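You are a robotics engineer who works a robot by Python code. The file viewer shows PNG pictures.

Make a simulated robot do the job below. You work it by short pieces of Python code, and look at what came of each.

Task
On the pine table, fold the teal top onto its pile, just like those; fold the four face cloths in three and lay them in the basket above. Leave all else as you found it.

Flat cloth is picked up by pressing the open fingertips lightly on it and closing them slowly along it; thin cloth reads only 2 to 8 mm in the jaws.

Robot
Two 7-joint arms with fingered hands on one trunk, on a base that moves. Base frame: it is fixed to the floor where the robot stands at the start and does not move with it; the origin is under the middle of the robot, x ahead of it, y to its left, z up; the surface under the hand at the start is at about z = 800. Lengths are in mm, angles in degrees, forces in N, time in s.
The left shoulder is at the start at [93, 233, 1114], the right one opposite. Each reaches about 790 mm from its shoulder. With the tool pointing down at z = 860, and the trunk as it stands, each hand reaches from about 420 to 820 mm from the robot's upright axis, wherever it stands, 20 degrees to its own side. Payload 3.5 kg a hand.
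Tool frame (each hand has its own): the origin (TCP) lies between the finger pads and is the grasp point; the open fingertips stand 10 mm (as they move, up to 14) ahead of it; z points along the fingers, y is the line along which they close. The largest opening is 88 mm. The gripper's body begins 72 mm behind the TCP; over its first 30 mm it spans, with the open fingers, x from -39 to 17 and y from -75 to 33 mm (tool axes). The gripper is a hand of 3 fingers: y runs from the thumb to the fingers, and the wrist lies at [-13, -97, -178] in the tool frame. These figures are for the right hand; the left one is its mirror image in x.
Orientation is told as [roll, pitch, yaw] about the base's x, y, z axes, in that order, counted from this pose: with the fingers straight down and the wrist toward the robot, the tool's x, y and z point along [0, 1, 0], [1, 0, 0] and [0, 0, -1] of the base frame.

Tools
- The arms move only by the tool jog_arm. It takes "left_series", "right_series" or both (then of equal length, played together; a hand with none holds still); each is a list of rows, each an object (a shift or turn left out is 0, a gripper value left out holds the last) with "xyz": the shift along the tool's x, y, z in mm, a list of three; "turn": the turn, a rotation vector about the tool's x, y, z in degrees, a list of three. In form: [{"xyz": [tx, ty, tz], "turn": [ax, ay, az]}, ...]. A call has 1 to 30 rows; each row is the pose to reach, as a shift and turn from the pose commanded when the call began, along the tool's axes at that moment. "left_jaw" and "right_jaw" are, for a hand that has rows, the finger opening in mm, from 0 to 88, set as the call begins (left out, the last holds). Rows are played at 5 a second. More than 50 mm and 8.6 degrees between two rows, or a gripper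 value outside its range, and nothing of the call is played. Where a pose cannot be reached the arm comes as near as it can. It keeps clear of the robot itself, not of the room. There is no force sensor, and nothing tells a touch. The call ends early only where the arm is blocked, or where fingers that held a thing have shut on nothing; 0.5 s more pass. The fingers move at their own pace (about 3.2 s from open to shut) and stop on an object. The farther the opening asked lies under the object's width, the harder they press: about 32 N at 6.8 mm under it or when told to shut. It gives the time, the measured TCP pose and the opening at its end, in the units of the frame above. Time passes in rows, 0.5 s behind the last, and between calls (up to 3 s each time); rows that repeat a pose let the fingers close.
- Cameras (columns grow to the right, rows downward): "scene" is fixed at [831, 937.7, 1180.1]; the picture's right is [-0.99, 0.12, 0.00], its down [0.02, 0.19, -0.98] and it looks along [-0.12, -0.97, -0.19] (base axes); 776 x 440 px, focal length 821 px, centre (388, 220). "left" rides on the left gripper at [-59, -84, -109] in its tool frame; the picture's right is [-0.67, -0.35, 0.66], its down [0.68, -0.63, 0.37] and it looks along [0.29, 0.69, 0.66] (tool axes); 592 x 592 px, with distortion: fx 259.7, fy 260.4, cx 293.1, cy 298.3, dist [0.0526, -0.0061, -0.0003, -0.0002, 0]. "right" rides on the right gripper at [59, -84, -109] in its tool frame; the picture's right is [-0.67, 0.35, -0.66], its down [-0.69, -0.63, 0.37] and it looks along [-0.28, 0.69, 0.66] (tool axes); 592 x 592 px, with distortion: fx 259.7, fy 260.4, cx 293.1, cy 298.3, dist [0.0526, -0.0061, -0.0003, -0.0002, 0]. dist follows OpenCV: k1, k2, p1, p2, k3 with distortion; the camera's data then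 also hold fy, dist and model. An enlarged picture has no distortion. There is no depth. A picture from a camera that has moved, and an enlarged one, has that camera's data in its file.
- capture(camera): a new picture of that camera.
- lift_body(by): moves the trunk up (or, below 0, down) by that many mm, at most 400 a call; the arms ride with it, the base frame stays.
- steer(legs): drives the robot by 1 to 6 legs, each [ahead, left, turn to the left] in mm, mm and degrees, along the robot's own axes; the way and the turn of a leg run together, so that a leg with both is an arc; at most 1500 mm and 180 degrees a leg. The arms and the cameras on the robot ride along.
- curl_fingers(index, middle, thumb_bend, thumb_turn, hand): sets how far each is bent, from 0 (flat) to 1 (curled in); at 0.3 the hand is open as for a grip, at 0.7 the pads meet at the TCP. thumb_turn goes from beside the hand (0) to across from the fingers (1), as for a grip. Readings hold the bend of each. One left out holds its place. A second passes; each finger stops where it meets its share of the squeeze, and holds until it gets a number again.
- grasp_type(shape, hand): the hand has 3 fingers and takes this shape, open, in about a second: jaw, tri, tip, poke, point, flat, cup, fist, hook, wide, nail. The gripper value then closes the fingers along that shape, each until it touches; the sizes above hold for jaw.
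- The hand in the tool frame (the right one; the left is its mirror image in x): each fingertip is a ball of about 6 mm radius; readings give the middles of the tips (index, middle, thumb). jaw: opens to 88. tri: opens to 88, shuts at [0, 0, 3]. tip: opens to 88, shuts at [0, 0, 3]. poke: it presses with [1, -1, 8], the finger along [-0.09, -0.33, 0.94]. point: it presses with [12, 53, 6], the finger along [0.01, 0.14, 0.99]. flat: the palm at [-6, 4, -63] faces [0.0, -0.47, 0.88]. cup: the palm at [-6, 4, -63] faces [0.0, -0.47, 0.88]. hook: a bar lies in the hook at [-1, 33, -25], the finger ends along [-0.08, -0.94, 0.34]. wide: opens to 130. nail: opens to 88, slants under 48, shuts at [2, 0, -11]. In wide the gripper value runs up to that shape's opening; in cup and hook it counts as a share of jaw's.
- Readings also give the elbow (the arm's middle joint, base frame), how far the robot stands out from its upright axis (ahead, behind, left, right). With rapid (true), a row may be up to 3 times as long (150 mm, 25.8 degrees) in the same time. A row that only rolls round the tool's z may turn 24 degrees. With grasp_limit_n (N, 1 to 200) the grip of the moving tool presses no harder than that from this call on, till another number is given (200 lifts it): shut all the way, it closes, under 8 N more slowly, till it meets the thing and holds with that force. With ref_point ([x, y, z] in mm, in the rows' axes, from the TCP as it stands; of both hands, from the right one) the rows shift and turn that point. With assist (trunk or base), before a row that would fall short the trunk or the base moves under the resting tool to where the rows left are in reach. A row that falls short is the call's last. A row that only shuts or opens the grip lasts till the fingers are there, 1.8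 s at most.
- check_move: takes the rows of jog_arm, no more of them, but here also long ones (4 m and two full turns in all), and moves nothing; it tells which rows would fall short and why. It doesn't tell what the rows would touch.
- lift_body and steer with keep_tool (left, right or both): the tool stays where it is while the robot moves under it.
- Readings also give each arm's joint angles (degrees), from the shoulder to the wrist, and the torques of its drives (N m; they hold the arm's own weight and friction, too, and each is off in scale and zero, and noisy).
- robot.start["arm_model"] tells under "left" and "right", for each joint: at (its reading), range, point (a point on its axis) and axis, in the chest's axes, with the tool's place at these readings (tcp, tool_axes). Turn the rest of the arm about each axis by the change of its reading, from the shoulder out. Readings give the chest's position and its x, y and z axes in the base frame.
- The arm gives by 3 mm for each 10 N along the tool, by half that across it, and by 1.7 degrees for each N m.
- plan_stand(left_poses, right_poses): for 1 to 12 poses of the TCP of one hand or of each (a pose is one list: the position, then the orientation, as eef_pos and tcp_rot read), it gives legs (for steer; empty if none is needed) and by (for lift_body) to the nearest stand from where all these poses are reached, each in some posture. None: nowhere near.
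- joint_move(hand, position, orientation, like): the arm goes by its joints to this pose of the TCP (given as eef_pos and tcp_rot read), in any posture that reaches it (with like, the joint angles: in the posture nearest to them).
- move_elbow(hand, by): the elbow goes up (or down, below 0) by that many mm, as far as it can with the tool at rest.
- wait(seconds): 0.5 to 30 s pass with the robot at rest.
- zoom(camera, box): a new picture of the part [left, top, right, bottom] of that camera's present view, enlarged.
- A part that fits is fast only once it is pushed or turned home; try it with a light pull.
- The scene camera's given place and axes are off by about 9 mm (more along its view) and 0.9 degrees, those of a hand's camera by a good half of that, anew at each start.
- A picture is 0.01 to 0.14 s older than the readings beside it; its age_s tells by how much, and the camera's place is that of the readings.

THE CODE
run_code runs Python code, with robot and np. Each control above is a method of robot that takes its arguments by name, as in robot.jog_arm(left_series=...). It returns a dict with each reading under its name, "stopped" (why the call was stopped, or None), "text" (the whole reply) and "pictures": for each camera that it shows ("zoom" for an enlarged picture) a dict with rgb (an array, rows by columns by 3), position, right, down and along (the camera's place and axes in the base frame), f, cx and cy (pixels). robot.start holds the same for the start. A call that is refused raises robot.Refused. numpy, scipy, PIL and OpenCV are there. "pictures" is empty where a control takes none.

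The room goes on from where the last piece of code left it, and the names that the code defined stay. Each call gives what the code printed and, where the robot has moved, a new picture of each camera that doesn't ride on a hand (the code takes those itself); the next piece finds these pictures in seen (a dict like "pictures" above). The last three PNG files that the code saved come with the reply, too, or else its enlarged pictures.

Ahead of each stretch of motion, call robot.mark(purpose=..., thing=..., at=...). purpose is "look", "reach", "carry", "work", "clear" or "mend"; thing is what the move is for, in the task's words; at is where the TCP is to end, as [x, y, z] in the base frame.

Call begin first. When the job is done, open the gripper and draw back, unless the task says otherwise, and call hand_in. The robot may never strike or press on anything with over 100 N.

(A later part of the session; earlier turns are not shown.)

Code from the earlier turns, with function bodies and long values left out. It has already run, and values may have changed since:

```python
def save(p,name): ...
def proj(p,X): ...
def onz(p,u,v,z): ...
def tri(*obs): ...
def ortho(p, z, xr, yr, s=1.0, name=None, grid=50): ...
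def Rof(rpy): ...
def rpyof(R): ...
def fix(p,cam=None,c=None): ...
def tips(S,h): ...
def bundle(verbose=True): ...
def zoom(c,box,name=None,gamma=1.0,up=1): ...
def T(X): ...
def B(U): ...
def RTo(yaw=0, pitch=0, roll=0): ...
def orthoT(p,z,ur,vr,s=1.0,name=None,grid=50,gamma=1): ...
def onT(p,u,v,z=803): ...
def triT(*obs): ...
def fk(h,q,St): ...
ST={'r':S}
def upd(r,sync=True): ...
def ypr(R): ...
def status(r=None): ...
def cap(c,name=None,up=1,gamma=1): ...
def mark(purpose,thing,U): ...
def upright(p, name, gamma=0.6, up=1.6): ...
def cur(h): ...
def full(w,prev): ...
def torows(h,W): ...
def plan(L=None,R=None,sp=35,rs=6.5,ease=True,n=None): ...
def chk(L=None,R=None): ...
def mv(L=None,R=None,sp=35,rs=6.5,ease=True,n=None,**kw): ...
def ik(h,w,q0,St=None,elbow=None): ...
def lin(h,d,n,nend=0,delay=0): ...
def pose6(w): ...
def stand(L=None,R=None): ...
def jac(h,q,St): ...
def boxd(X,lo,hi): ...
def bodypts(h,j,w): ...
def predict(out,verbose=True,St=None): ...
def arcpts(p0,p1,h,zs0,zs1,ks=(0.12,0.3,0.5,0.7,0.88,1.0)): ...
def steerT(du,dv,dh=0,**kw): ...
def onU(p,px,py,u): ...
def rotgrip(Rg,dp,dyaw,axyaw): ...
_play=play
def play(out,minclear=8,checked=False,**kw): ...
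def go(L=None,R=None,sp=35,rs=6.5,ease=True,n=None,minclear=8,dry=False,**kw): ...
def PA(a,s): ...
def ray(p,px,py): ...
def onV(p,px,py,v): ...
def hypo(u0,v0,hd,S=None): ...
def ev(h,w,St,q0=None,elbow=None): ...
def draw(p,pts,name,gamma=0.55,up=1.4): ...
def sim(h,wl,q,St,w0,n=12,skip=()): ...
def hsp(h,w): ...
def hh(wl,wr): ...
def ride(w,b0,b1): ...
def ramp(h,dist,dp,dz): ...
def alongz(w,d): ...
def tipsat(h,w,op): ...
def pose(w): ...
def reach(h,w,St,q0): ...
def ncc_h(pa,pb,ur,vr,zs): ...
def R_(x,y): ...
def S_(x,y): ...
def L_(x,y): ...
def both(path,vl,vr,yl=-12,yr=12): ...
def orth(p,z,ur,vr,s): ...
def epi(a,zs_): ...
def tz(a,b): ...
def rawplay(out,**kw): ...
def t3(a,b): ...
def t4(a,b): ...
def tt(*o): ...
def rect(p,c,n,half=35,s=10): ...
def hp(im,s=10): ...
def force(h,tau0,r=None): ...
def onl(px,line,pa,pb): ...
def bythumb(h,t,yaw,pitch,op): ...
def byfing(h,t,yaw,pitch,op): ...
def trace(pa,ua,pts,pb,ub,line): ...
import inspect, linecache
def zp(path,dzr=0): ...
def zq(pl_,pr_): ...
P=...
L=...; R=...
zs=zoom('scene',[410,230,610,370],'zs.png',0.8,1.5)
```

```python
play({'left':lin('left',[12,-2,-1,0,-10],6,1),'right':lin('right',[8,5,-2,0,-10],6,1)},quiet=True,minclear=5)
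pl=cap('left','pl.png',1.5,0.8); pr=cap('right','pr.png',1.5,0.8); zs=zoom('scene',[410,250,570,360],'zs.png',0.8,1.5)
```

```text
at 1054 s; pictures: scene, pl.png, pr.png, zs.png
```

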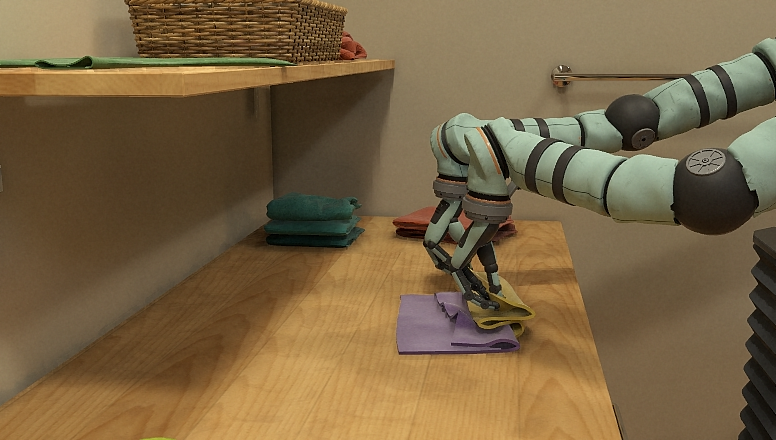

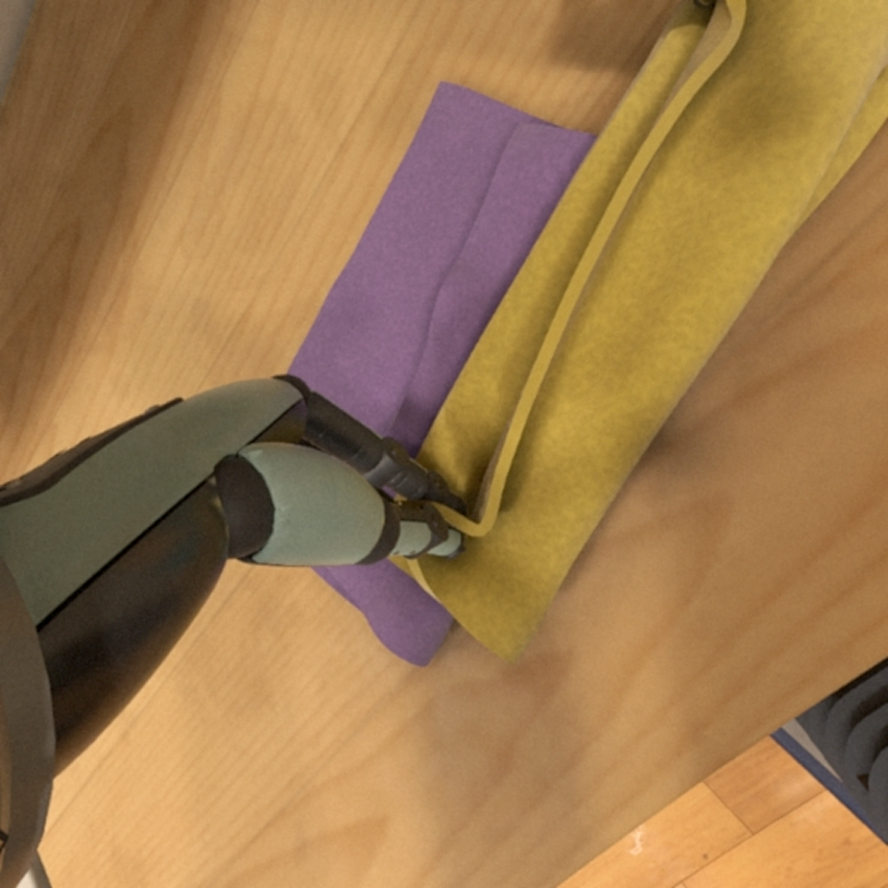

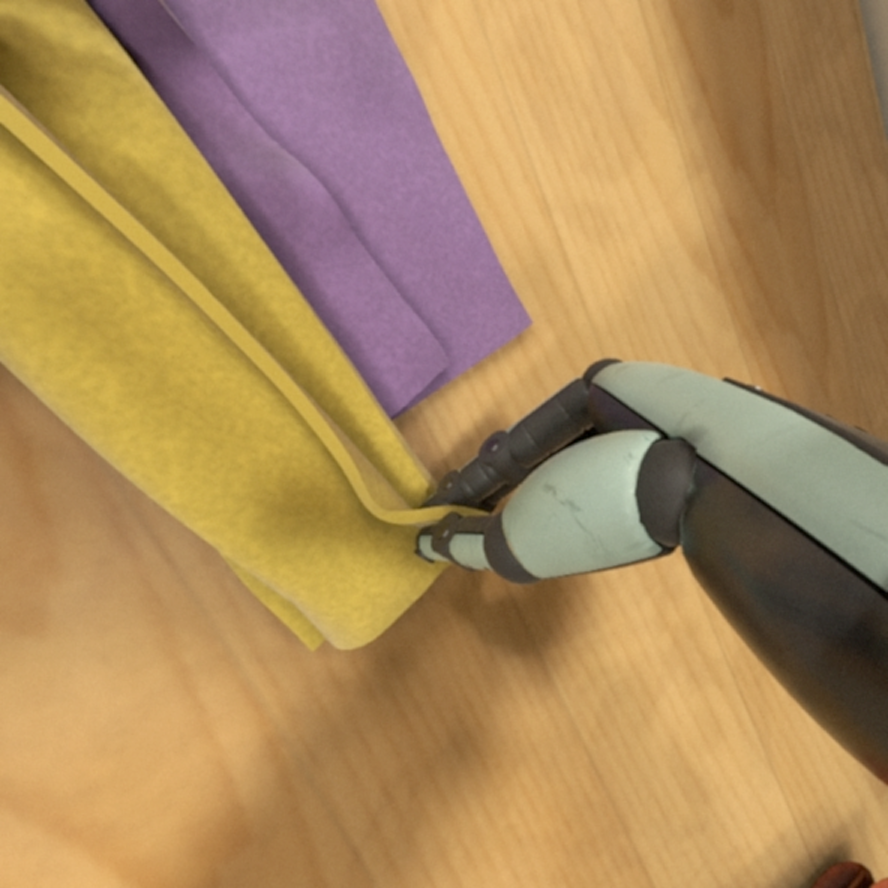

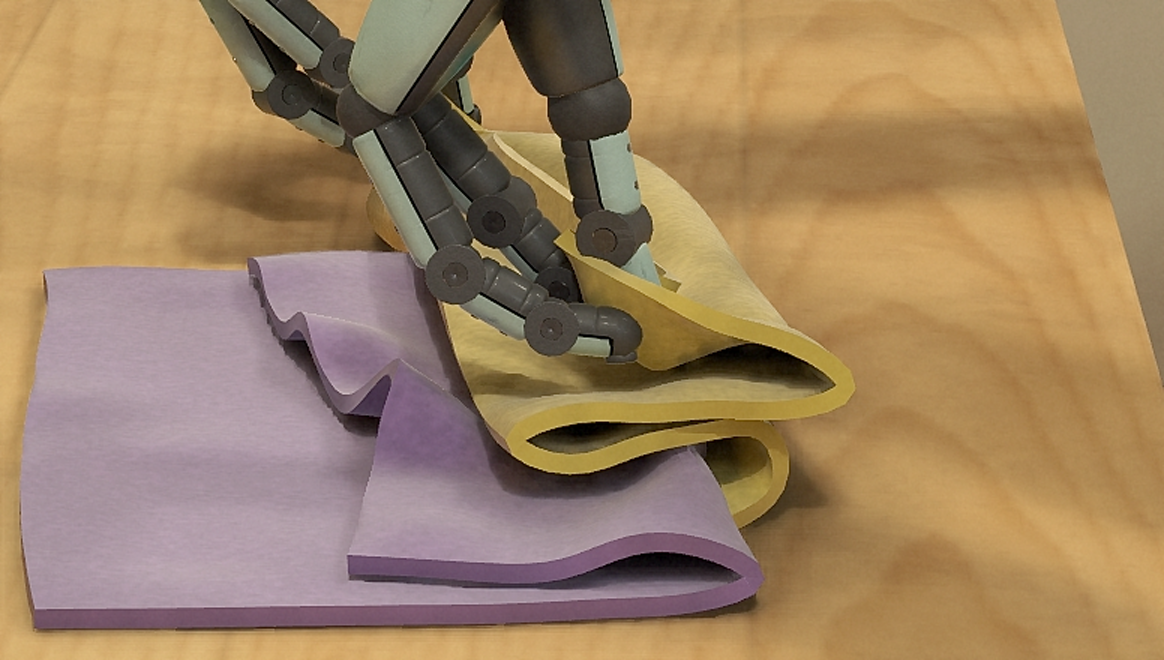

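```python
mark('clear','yellow face cloth',[600,62,900])
play({'left':lin('left',[11,1,6,0,6],6,1),'right':lin('right',[11,1,7,0,6],6,1)},lj=28,rj=28,quiet=True,minclear=5)
a=cur('left');b=cur('right')
L=[tuple(a+[22,3,6,0,8,0]),tuple(a+[34,4,22,0,16,0]),tuple(a+[26,3,55,0,26,0])]
R=[tuple(b+[22,3,6,0,8,0]),tuple(b+[32,4,22,0,16,0]),tuple(b+[22,10,60,0,26,0])]
go(L=L,R=R,sp=[10,12,18],rs=6,quiet=True,minclear=5)
status()
pl=cap('left','pl.png',1.5,0.8); pr=cap('right','pr.png',1.5,0.8); zs=zoom('scene',[390,250,570,370],'zs.png',0.8,1.5)
```

```text
left clear {'table': 80} end elbow [ 315.  300. 1020.] q [ 57  32 -42  91  57 -95  76] lim 47 err 0
right clear {'table': 71} end elbow [ 319. -306.  996.] q [ 56  17 -21  74  51 -87  39] lim 33 err 0
t 1057.8 stopped None base [  8.4 -39.7] 0.1 chest [  18.5  -38.1 1166.7] bow 7.1 travel [-243.0, 212.0] out [700.0, 260.0, 410.0, 340.0]
  left [601.1  64.9 906.9] [-5.  2.  0.] w 28.7 elbow [ 313.4  299.7 1020. ] q [ 57  32 -41  92  57 -95  77]
  right [ 652.1 -123.2  902.3] [19.1  2.2  0.2] w 28.4 elbow [ 316.5 -306.7  994. ] q [ 56  17 -21  75  51 -88  40]
at 1058 s; pictures: scene, pl.png, pr.png, zs.png
```

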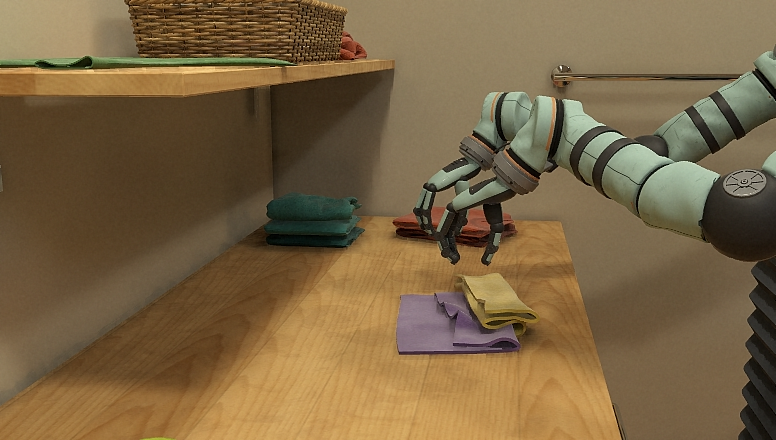

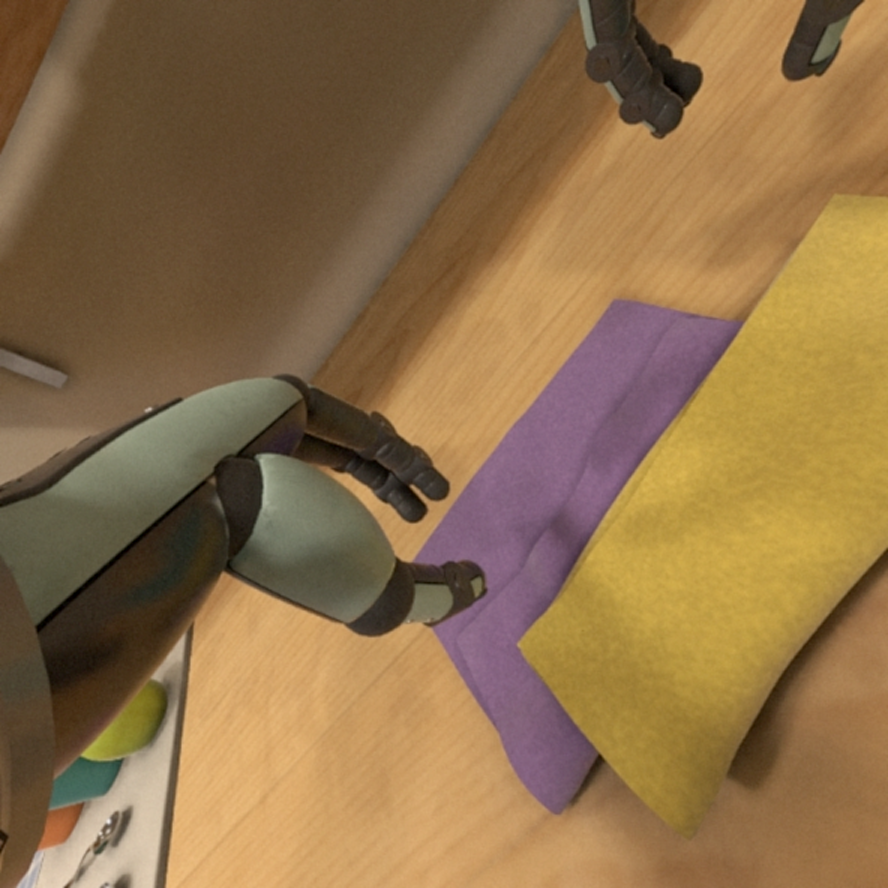

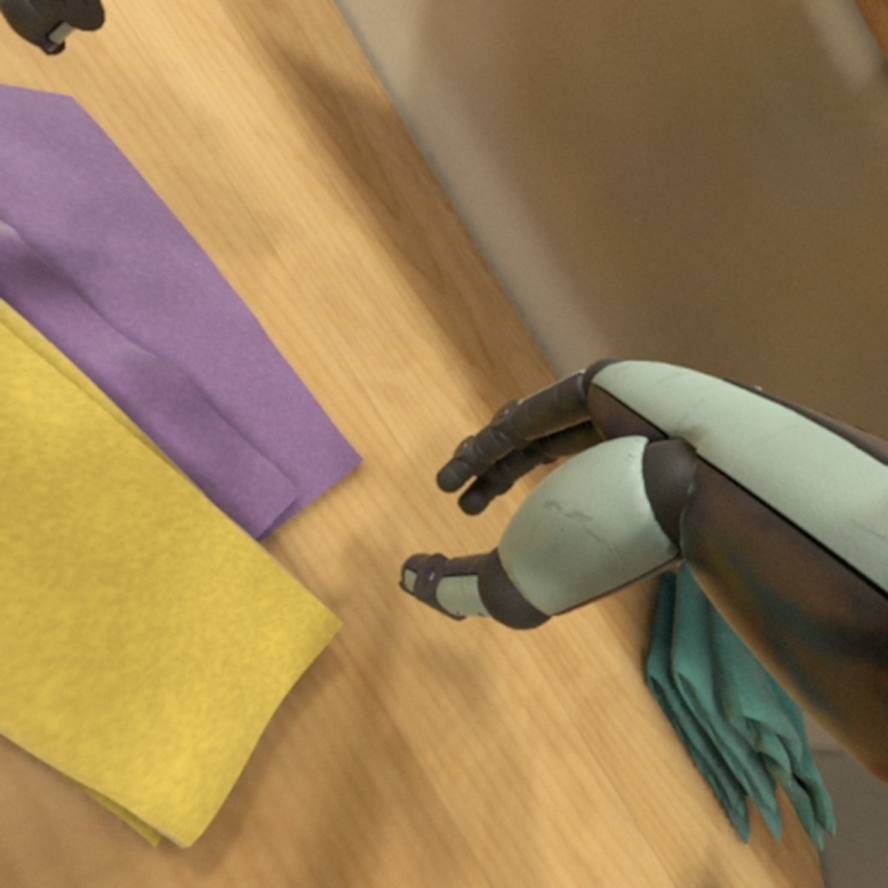

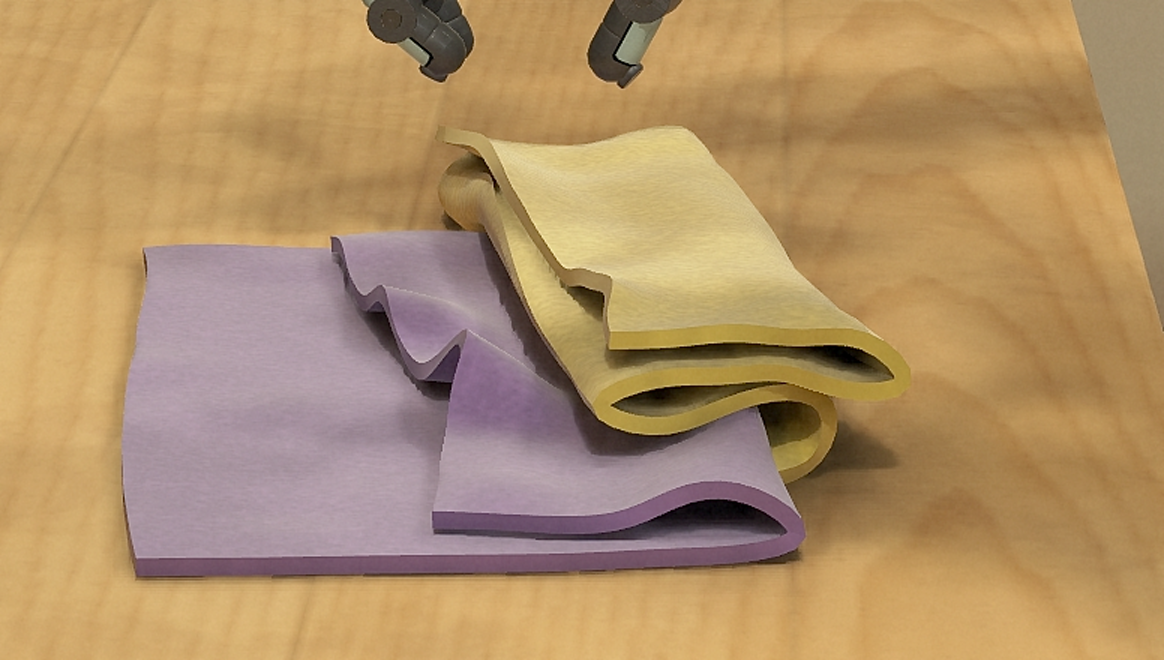

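```python
print('Y4',tt((pl,519,645),(zs,610,334)),'Y1',tt((pl,835,195),(pr,342,624),(zs,440,128)))
print('crease2 left',tt((pl,690,838),(zs,908,378)),'crease2 right',tt((pr,188,847),(zs,688,129)))
print('Y2',onT(pr,158/1.5,844/1.5,804))
print('P near left',tt((pl,559,813),(zs,803,538)),'P far right',tt((pl,617,299),(pr,360,459),(zs,145,249)),'P far left',onT(pr,73/1.5,97/1.5,805))
print('P right hem',onT(pr,262/1.5,540/1.5,810),onT(pr,293/1.5,503/1.5,810))
print('near edge',[onT(pl,x/1.5,y/1.5,830) for x,y in [(735,760),(770,690),(820,620),(885,550)]],[onT(pr,x/1.5,y/1.5,822) for x,y in [(2,737),(85,787)]])
print('left profile',[onV(zs,x/1.5,y/1.5,76) for x,y in [(785,480),(833,425),(800,390),(758,410),(600,405),(908,378),(860,328),(740,330),(612,332)]])
```

```text
Y4 (array([577.3,  91.2, 841.1]), array([0.5, 0.5])) Y1 (array([ 635.3, -145. ,  826.1]), array([0.4, 0.7, 0.6]))
crease2 left (array([505.7,  78.3, 829.6]), array([0.8, 0.8])) crease2 right (array([ 562.2, -161.2,  824.1]), array([0.7, 0.7]))
Y2 [ 557.8 -160.1  804. ]
P near left (array([530.6, 130.6, 806.8]), array([0.4, 0.4])) P far right (array([713.2, -82. , 804.4]), array([1.4, 1.3, 0.5])) P far left [683.1 162.5 805. ]
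P right hem [633.2 -92.3 810. ] [656.2 -84.3 810. ]
near edge [array([512.4,  50.8, 830. ]), array([520.1,  27.3, 830. ]), array([526.1,   0.5, 830. ]), array([530.3, -27.8, 830. ])] [array([ 544.8, -101.3,  822. ]), array([ 551.5, -126.6,  822. ])]
left profile [array([534.8,  76. , 801.3]), array([523.8,  76. , 816. ]), array([531.9,  76. , 824.5]), array([541.9,  76. , 818.8]), array([580. ,  76. , 818.1]), array([506.3,  76. , 828.9]), array([518.2,  76. , 840.9]), array([546.8,  76. , 838.9]), array([577.6,  76. , 836.9])]
at 1058 s; pictures: none, as the robot has not moved
```

```python
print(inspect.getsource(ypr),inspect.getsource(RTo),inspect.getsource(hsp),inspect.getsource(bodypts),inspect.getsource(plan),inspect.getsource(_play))
OP=70
FL=[((566,61,850),-8,10),((566,61,824),-8,10),((505,62,824),-10,12),((470,62,824),-12,36),((440,62,824),-12,60)]
FR=[((591,-87,850),24,10),((591,-87,824),24,10),((514,-88,824),24,12),((474,-88,824),24,36),((440,-88,824),24,60)]
L=[byfing('left',t,y,p,OP) for t,y,p in FL];R=[byfing('right',t,y,p,OP) for t,y,p in FR]
for a,b in zip(L,R): print(np.round(a),np.round(b),hh(a,b),np.round(tipsat('left',a,OP)[2]),np.round(tipsat('right',b,OP)[2]))
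for u0 in (8,-50,-90):
    print('base',u0);St=hypo(u0,-30,0,ST['r'])
    for h,W in (('left',L),('right',R)):
        q=ST['r'][h+'_joint angles'];w=cur(h)+np.array([u0-8,10,0,0,0,0])
        q,w=sim(h,W[:2],q,St,w);q,w=sim(h,W[2:],q,St,w)
        q,w=sim(h,[(440,w[1],950,w[3],50,0),(560,w[1],1100,w[3],40,0)],q,St,w)
```

```text
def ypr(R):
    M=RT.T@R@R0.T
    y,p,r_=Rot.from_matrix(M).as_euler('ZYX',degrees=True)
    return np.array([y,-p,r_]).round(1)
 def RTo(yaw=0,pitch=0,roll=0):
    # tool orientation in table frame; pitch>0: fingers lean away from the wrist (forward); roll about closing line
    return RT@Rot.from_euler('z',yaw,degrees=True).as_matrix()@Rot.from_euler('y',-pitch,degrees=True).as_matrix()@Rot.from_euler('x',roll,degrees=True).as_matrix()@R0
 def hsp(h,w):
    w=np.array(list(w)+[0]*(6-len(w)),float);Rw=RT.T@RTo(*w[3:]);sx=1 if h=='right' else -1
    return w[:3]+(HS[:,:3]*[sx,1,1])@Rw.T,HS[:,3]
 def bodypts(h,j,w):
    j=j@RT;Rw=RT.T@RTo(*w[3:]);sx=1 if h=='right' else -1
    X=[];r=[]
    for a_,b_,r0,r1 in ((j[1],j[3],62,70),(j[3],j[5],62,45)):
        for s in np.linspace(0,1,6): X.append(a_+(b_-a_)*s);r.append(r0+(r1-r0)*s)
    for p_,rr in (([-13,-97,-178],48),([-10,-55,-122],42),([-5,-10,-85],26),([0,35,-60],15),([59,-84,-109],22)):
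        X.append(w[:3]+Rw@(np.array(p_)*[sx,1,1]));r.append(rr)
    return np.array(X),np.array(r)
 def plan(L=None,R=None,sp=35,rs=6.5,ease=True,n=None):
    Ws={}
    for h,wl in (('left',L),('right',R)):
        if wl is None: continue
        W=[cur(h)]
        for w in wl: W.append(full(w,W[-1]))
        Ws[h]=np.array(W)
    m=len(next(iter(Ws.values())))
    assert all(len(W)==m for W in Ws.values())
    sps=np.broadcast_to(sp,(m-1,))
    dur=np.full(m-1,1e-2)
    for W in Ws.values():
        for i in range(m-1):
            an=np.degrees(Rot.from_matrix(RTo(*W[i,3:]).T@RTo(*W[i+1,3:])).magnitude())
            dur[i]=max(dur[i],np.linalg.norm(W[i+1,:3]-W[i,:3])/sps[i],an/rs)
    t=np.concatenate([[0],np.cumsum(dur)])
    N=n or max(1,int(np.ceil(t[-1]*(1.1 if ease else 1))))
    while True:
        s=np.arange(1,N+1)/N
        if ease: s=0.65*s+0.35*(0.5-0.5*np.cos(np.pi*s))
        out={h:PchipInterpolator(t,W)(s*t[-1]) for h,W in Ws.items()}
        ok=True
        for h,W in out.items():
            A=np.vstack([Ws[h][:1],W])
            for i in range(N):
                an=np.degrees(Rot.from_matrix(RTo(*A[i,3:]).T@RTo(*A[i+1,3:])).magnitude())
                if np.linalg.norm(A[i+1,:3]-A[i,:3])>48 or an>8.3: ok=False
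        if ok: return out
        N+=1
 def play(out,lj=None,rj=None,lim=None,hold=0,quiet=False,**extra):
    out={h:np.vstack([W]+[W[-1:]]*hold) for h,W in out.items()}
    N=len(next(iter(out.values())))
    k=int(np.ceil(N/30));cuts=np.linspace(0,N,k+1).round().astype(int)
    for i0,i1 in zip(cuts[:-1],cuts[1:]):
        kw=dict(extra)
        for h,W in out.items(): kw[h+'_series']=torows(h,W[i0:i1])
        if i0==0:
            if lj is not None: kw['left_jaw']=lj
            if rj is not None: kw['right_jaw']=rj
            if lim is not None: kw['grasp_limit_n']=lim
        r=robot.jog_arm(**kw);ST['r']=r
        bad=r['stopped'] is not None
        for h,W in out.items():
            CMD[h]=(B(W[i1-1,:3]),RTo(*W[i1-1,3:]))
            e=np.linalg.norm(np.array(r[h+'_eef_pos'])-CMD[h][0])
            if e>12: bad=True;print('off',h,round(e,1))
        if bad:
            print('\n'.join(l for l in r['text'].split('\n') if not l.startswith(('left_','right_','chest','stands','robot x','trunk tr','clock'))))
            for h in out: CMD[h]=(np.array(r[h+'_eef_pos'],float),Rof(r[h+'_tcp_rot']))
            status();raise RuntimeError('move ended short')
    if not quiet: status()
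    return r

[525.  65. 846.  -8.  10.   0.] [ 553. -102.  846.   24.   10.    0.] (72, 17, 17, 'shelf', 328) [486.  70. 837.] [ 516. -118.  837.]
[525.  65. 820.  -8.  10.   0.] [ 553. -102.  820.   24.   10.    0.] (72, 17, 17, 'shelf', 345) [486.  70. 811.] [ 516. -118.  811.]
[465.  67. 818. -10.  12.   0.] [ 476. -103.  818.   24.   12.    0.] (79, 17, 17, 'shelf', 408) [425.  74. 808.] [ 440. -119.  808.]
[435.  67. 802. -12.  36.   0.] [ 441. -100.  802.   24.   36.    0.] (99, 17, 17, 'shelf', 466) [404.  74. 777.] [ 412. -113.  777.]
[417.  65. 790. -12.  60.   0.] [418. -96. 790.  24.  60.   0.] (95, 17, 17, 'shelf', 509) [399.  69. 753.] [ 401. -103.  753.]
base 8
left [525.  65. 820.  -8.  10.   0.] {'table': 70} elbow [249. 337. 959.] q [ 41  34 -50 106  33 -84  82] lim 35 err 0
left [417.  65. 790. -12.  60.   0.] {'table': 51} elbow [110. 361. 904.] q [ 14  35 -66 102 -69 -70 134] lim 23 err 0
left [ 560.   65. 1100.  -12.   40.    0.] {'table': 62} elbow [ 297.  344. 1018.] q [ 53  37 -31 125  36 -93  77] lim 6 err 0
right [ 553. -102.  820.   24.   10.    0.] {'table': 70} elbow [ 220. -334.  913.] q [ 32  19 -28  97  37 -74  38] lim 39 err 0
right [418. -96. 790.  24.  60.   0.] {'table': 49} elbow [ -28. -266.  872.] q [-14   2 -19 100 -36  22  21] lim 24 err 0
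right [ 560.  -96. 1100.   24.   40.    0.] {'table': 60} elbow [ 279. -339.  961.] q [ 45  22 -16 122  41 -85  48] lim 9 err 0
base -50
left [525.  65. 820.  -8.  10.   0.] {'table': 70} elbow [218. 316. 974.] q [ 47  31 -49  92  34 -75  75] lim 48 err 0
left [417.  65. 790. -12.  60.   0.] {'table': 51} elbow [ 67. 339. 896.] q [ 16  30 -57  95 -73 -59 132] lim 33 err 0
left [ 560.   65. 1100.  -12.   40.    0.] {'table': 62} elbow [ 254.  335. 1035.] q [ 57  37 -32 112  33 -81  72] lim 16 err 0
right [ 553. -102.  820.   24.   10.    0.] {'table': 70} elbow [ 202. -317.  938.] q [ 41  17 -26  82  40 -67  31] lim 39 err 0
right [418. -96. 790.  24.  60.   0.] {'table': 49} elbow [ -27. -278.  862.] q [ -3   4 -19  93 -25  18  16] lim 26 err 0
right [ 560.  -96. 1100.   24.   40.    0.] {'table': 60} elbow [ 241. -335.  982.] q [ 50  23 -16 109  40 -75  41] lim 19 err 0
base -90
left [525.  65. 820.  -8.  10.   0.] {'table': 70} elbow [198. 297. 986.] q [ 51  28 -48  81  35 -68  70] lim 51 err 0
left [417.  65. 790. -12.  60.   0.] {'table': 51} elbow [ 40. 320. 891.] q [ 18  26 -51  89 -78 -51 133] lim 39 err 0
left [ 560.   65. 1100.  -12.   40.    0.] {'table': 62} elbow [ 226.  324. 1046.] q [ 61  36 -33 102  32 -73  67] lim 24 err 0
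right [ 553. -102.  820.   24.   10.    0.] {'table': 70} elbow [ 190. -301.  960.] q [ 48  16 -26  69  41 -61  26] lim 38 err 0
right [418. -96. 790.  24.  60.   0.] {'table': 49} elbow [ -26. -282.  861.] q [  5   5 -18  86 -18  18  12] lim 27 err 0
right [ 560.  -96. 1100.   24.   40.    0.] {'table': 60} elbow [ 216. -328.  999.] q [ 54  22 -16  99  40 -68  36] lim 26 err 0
at 1058 s; pictures: none, as the robot has not moved
```

```python
mark('reach','yellow and purple face cloths: stack',[545,-15,825])
r=steerT(-58,8)
L=[byfing('left',(566,61,868),-8,8,OP),byfing('left',(566,61,845),-8,8,OP)]
R=[byfing('right',(591,-87,868),24,8,OP),byfing('right',(591,-87,842),24,8,OP)]
go(L=L,R=R,sp=[10,9],lj=OP,rj=OP,quiet=True,hold=2)
tauL=ST['r']['left_joint torques'];tauR=ST['r']['right_joint torques']
for h in ('left','right'): print([np.round(T(t),1) for t in tips(ST['r'],h)],ST['r'][h+'_grip_width'])
pl=cap('left','pl.png',1.5,0.8); pr=cap('right','pr.png',1.5,0.8); zs=zoom('scene',[410,250,590,370],'zs.png',0.8,1.5)
```

```text
t 1059.4 stopped None base [-49.2 -31.8] 0.4 chest [ -39.3  -30.5 1166.7] bow 6.9 travel [-243.0, 211.0] out [700.0, 250.0, 410.0, 340.0]
  left [544.2  72.5 907.7] [-5.   2.1 -0. ] w 28.7 elbow [ 257.7  306.3 1020. ] q [ 57  32 -41  92  57 -95  77]
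  right [ 595.4 -116.2  903.1] [19.1  2.   0. ] w 28.4 elbow [ 261.5 -298.9  995. ] q [ 56  17 -21  74  51 -88  39]
left clear {'table': 91} end elbow [226. 316. 983.] q [ 49  32 -47  94  40 -80  75] lim 47 err 0
right clear {'table': 88} end elbow [ 212. -316.  944.] q [ 43  17 -25  83  43 -74  34] lim 39 err 0
[array([565.9,  54.5, 843. ]), array([568.2,  67.5, 843.6]), array([485.1,  69.8, 834.4])] 70.2
[array([590.3, -80.4, 840.3]), array([596.3, -93.5, 840.8]), array([ 517.6, -118.4,  831.3])] 70.8
at 1062 s; pictures: scene, pl.png, pr.png, zs.png
```

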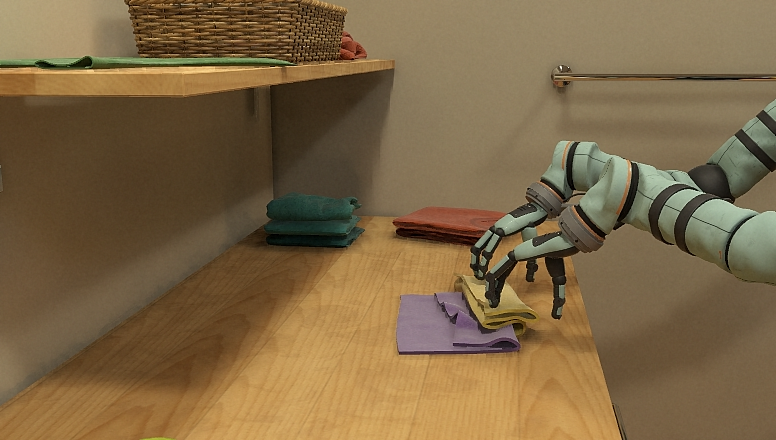

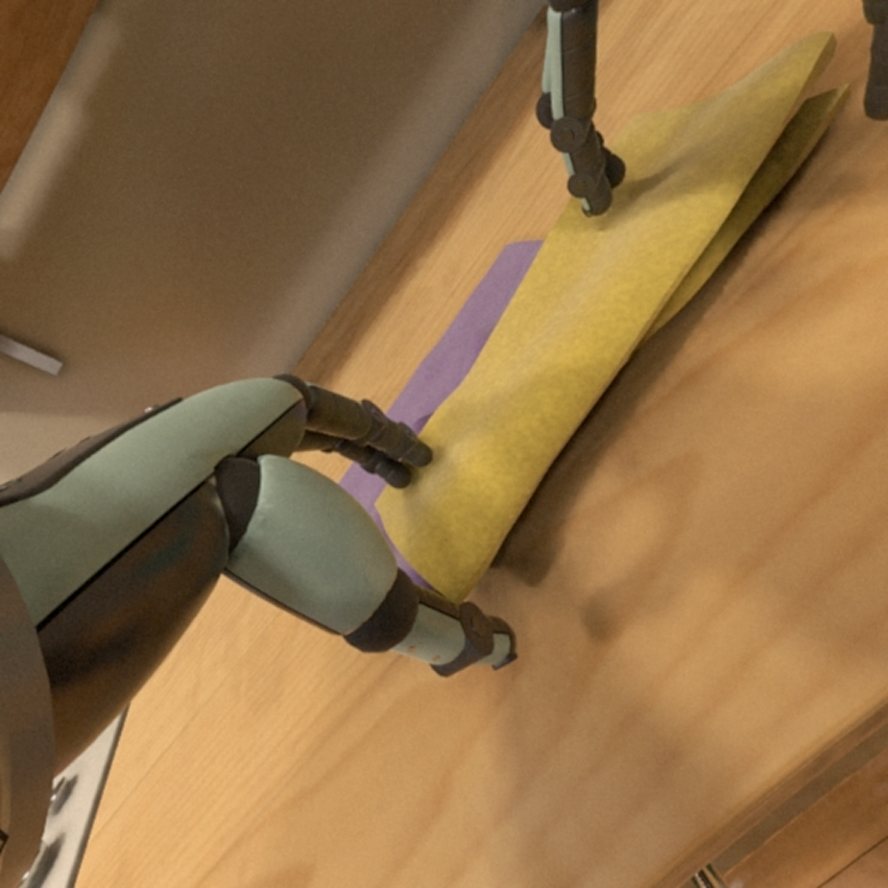

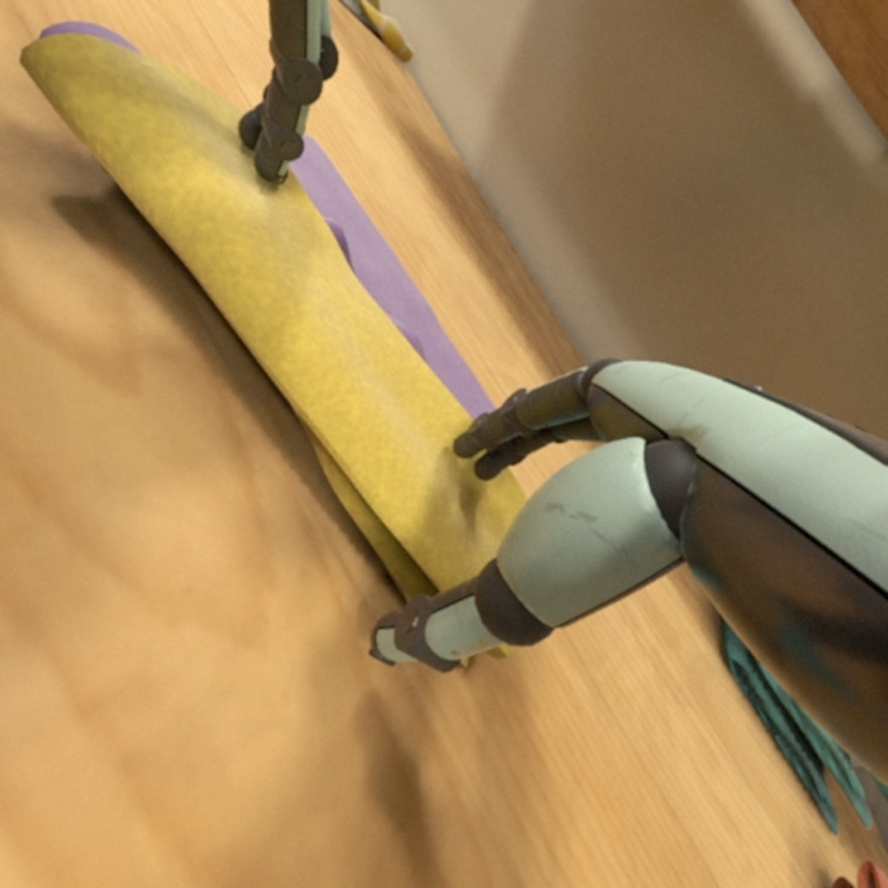

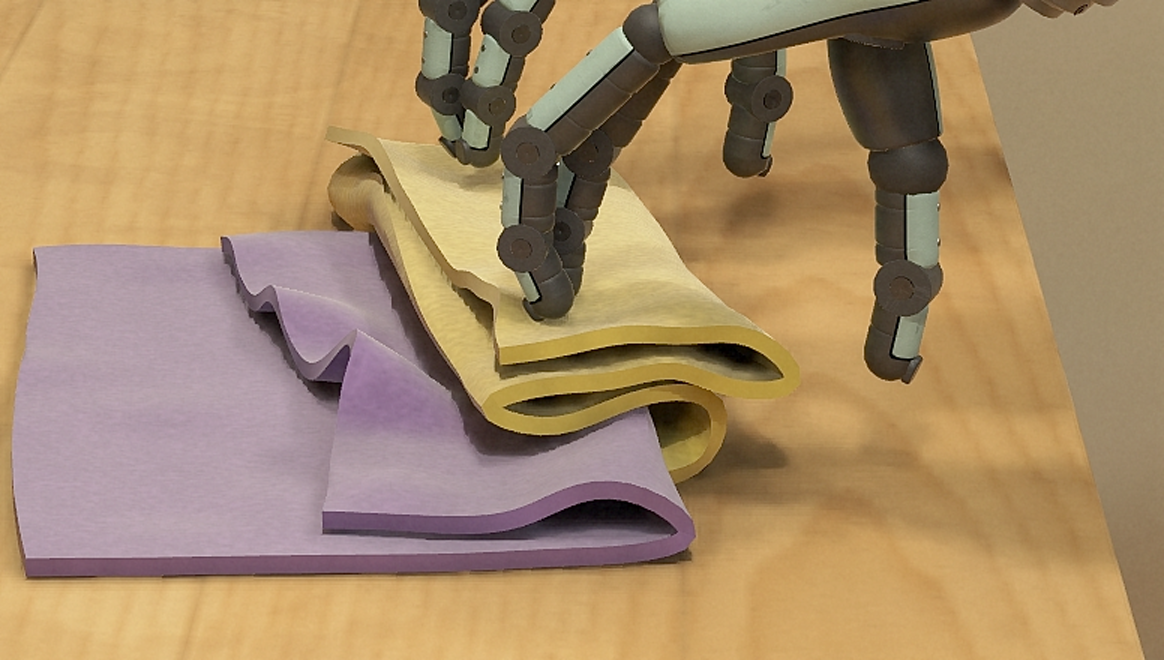

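```python
L=[byfing('left',(562,61,828),-8,8,OP)]
R=[byfing('right',(588,-87,827),24,8,OP)]
go(L=L,R=R,sp=5,quiet=True,hold=1)
print(force('left',tauL),force('right',tauR))
for h in ('left','right'): print([np.round(T(t),1) for t in tips(ST['r'],h)],ST['r'][h+'_grip_width'])
pl=cap('left','pl.png',1.5,0.8); pr=cap('right','pr.png',1.5,0.8); zs=zoom('scene',[410,250,590,370],'zs.png',0.8,1.5)
```

```text
left clear {'table': 74} end elbow [221. 316. 974.] q [ 47  31 -47  93  38 -78  75] lim 49 err 0
right clear {'table': 73} end elbow [ 207. -317.  939.] q [ 41  17 -26  83  41 -71  33] lim 40 err 0
[-1.5  0.3 -2.6] [-3.5 -2.   0.5]
[array([563.2,  53.5, 828.2]), array([564. ,  67.4, 827.6]), array([480.9,  69.6, 818.2])] 69.9
[array([587.8, -81.4, 825.4]), array([592.9, -93.9, 826.1]), array([ 514.2, -118.8,  816.5])] 70.8
at 1064 s; pictures: scene, pl.png, pr.png, zs.png
```

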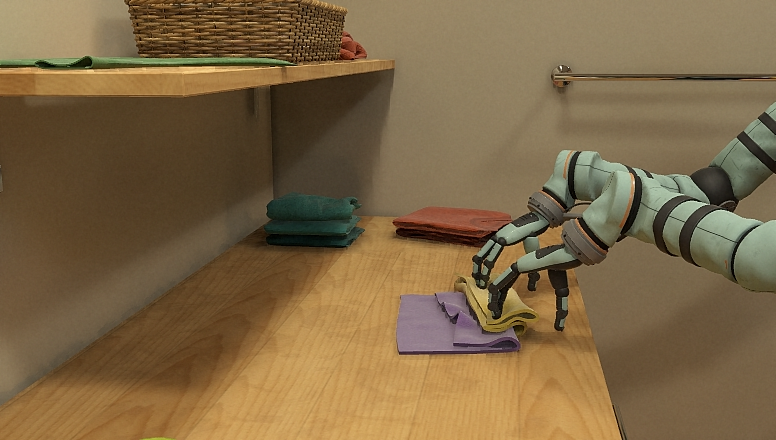

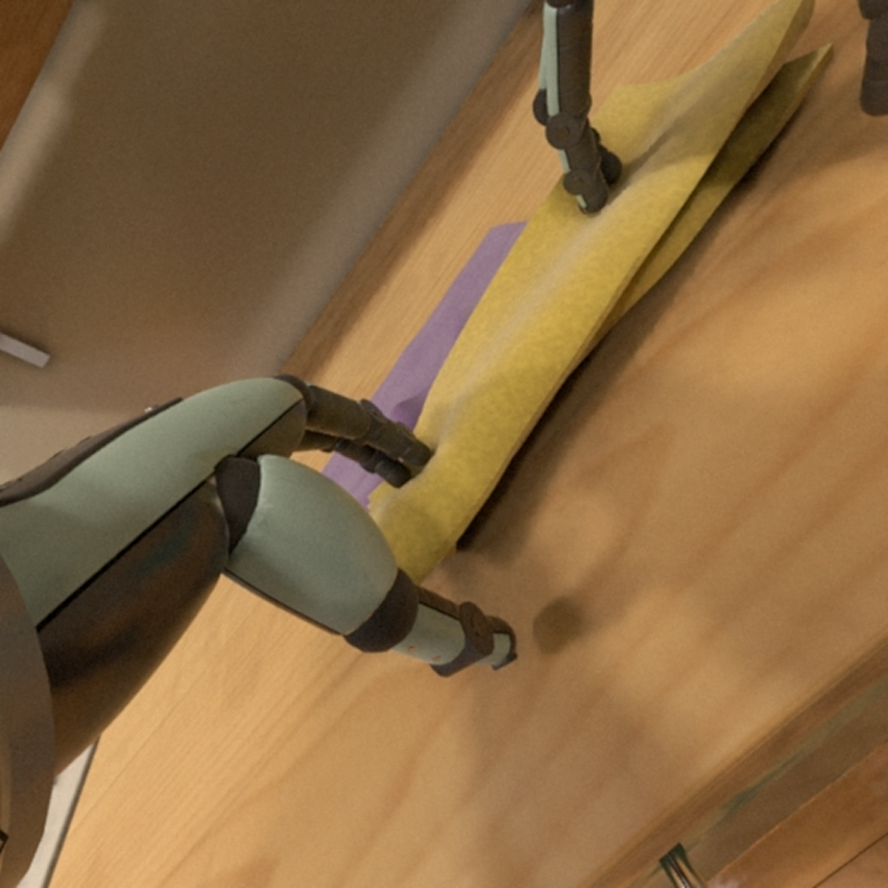

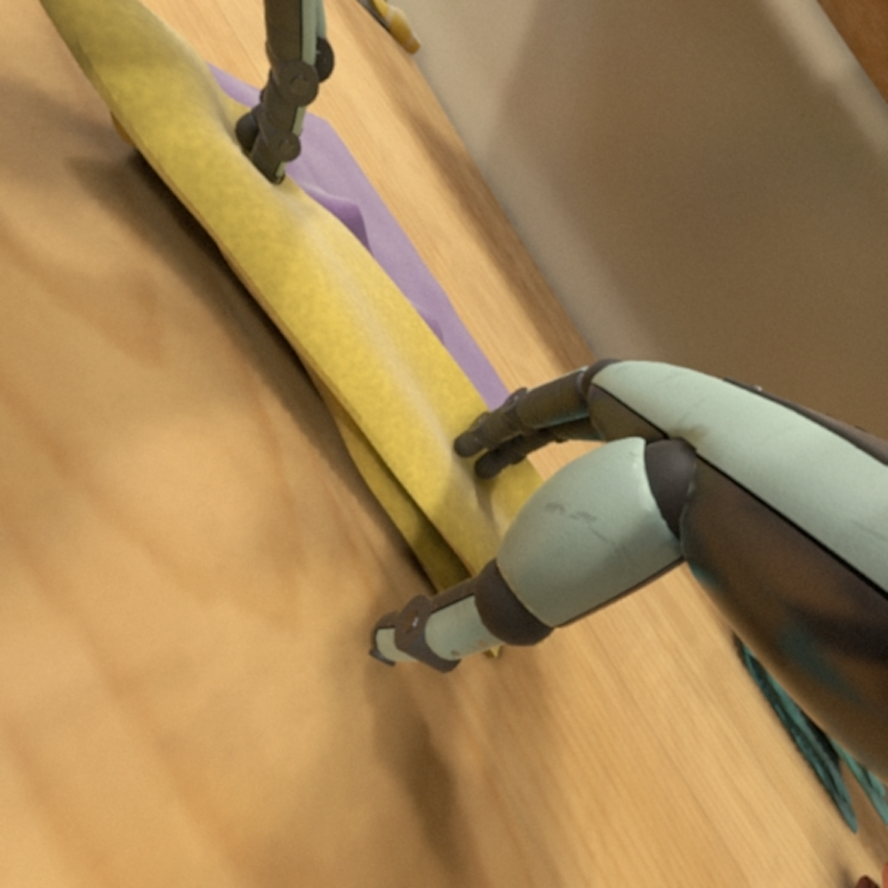

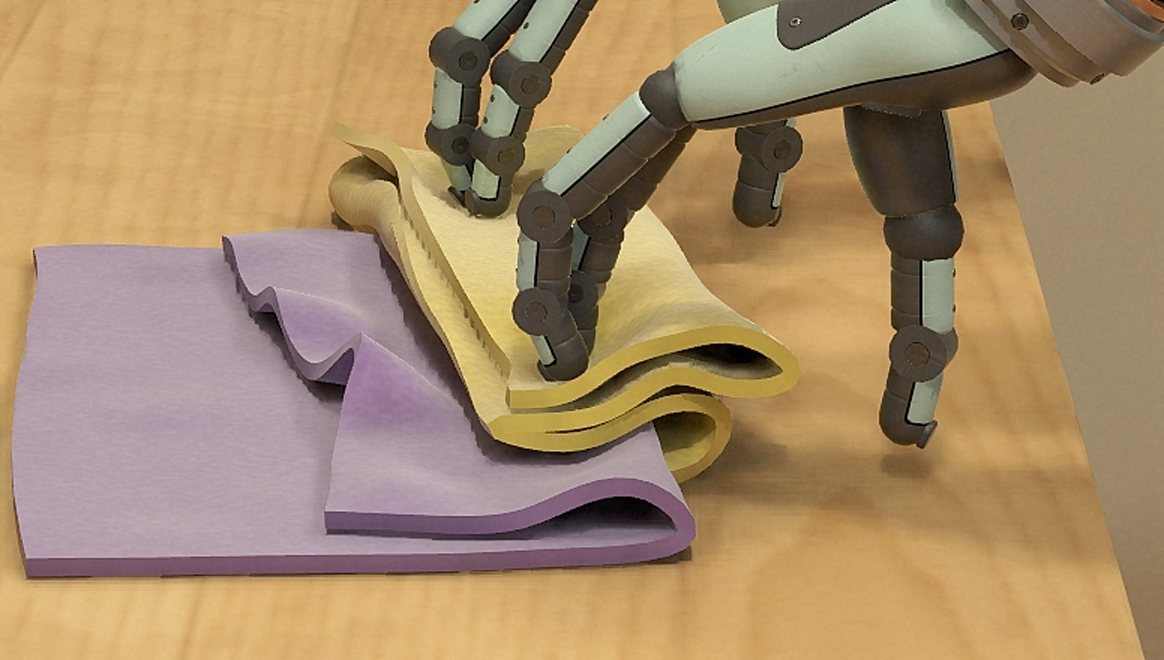

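```python
mark('work','yellow and purple face cloths: slide the stack to the table edge',[430,-15,805])
L=[byfing('left',(562,61,823.5),-8,8,OP),byfing('left',(555,61,823.3),-8,8,OP),byfing('left',(504,62,823.3),-10,10,OP)]
R=[byfing('right',(588,-87,823),24,8,OP),byfing('right',(577,-87.5,822.8),24,8,OP),byfing('right',(508,-89,822.8),24,10,OP)]
go(L=L,R=R,sp=[3,7,12],quiet=True)
print(force('left',tauL),force('right',tauR))
for h in ('left','right'): print([np.round(T(t),1) for t in tips(ST['r'],h)],ST['r'][h+'_grip_width'])
pl=cap('left','pl.png',1.5,0.8); pr=cap('right','pr.png',1.5,0.8); zs=zoom('scene',[440,250,650,380],'zs.png',0.8,1.5)
```

```text
left clear {'table': 69} end elbow [184. 341. 955.] q [ 39  35 -48 107  33 -82  79] lim 37 err 0
right clear {'table': 68} end elbow [ 142. -339.  902.] q [ 28  19 -28 103  36 -77  39] lim 40 err 0
[-7.6  3.7 -3.8] [-7.2 -2.4 -2.7]
[array([502.3,  54.1, 824.7]), array([506. ,  67.2, 824.5]), array([423.5,  72.4, 811.8])] 69.3
[array([506.6, -83.2, 822.1]), array([512.3, -95.1, 822.9]), array([ 434.4, -120.9,  810.3])] 69.0
at 1066 s; pictures: scene, pl.png, pr.png, zs.png
```

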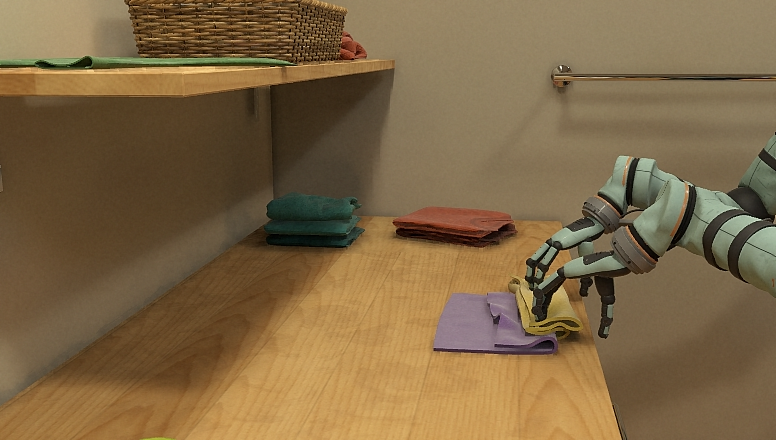

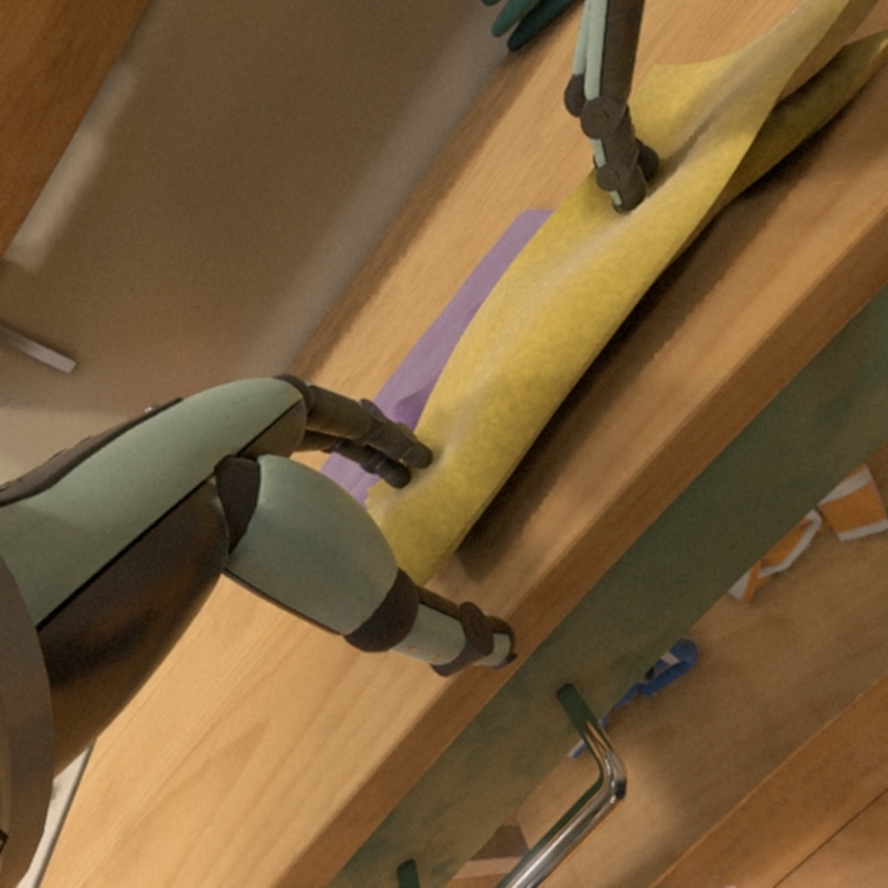

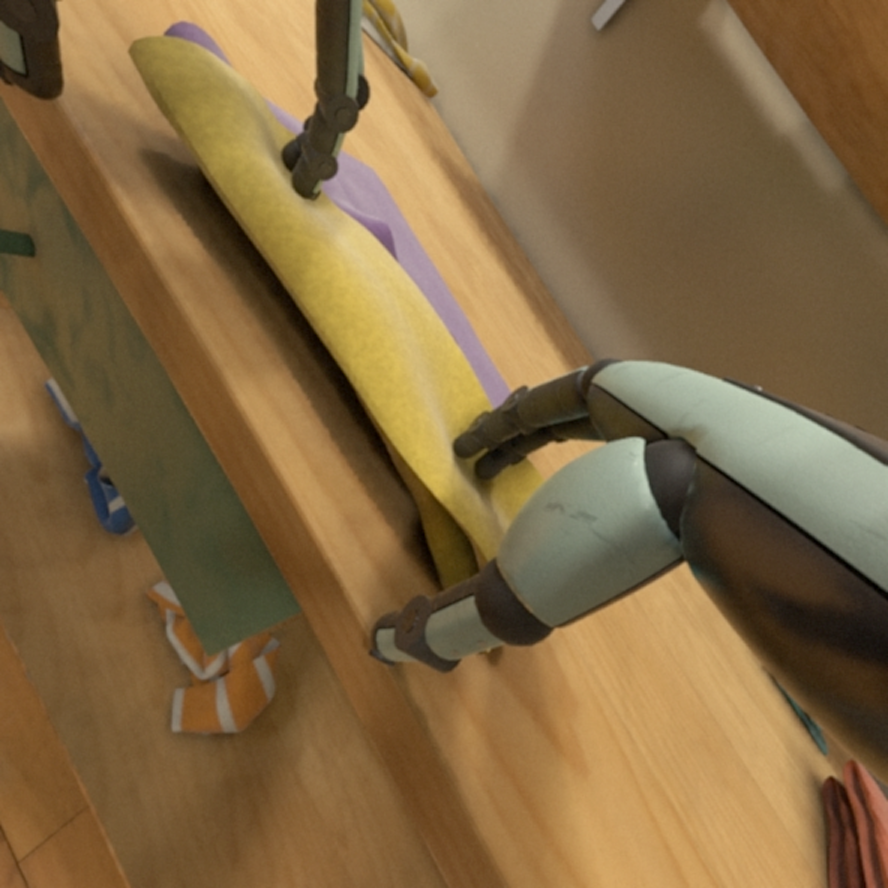

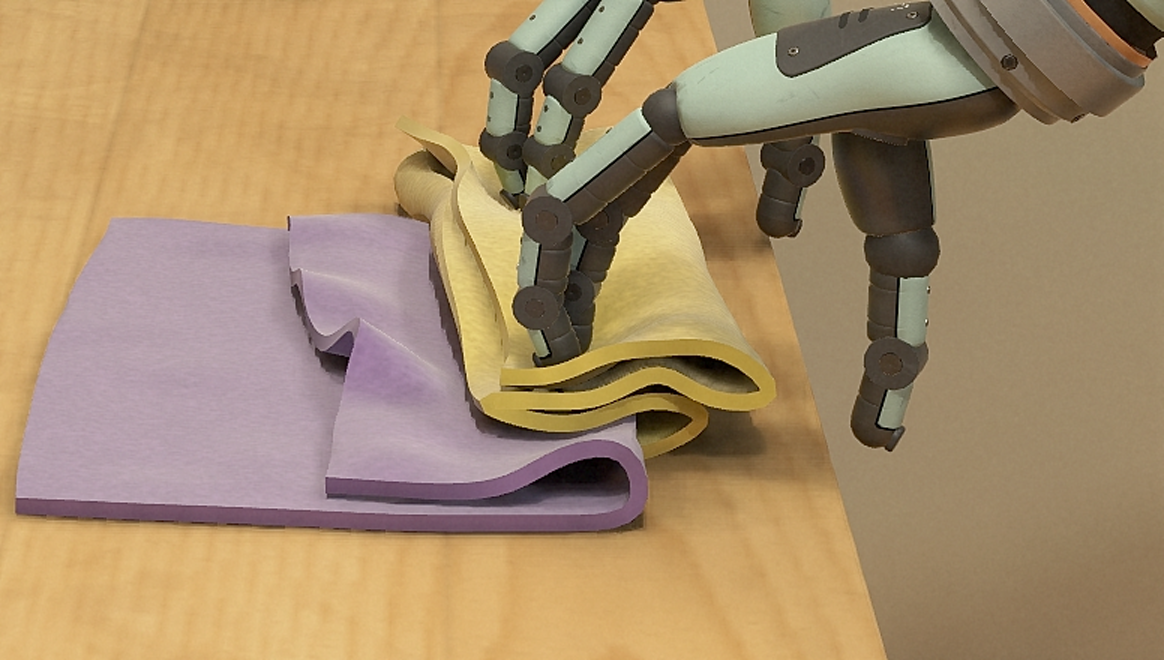

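```python
print('P crease left end',onV(zs,648/1.5,485/1.5,128),'at yellow hem',onV(zs,637/1.5,425/1.5,76),'far left',onT(zs,16/1.5,500/1.5,805),'far right',onT(zs,112/1.5,219/1.5,805),onT(pl,522/1.5,211/1.5,805))
print('flap',onT(zs,327/1.5,480/1.5,810),onT(zs,289/1.5,217/1.5,810))
print('yellow near',onV(zs,775/1.5,390/1.5,78),onV(zs,707/1.5,420/1.5,76),'far',onV(zs,483/1.5,405/1.5,85))
print('V-third hem',[onT(pr,x/1.5,y/1.5,803) for x,y in [(420,510),(430,555),(442,587)]],[onT(pl,x/1.5,y/1.5,803) for x,y in [(725,205),(790,150),(850,100),(885,62)]])
z1=zoom('left',[420,10,590,180],'z1.png',0.55,1.4)
z2=zoom('right',[210,250,370,410],'z2.png',0.55,1.4)
```

```text
P crease left end [483.8 128.  811.7] at yellow hem [483.9  76.  809.2] far left [640.4 145.2 805. ] far right [ 634.2 -102.8  805. ] [ 634.9 -104.9  805. ]
flap [563.2 132.2 810. ] [579.9 -96.7 810. ]
yellow near [449.3  78.  821.3] [466.   76.  811.5] far [524.   85.  815.6]
V-third hem [array([481.1, -96.3, 803. ]), array([ 472.5, -113. ,  803. ]), array([ 469.3, -125.2,  803. ])] [array([479.3, -93.8, 803. ]), array([ 472.2, -114. ,  803. ]), array([ 466.3, -130. ,  803. ]), array([ 465.7, -142.4,  803. ])]
at 1066 s; pictures: z1.png, z2.png
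```

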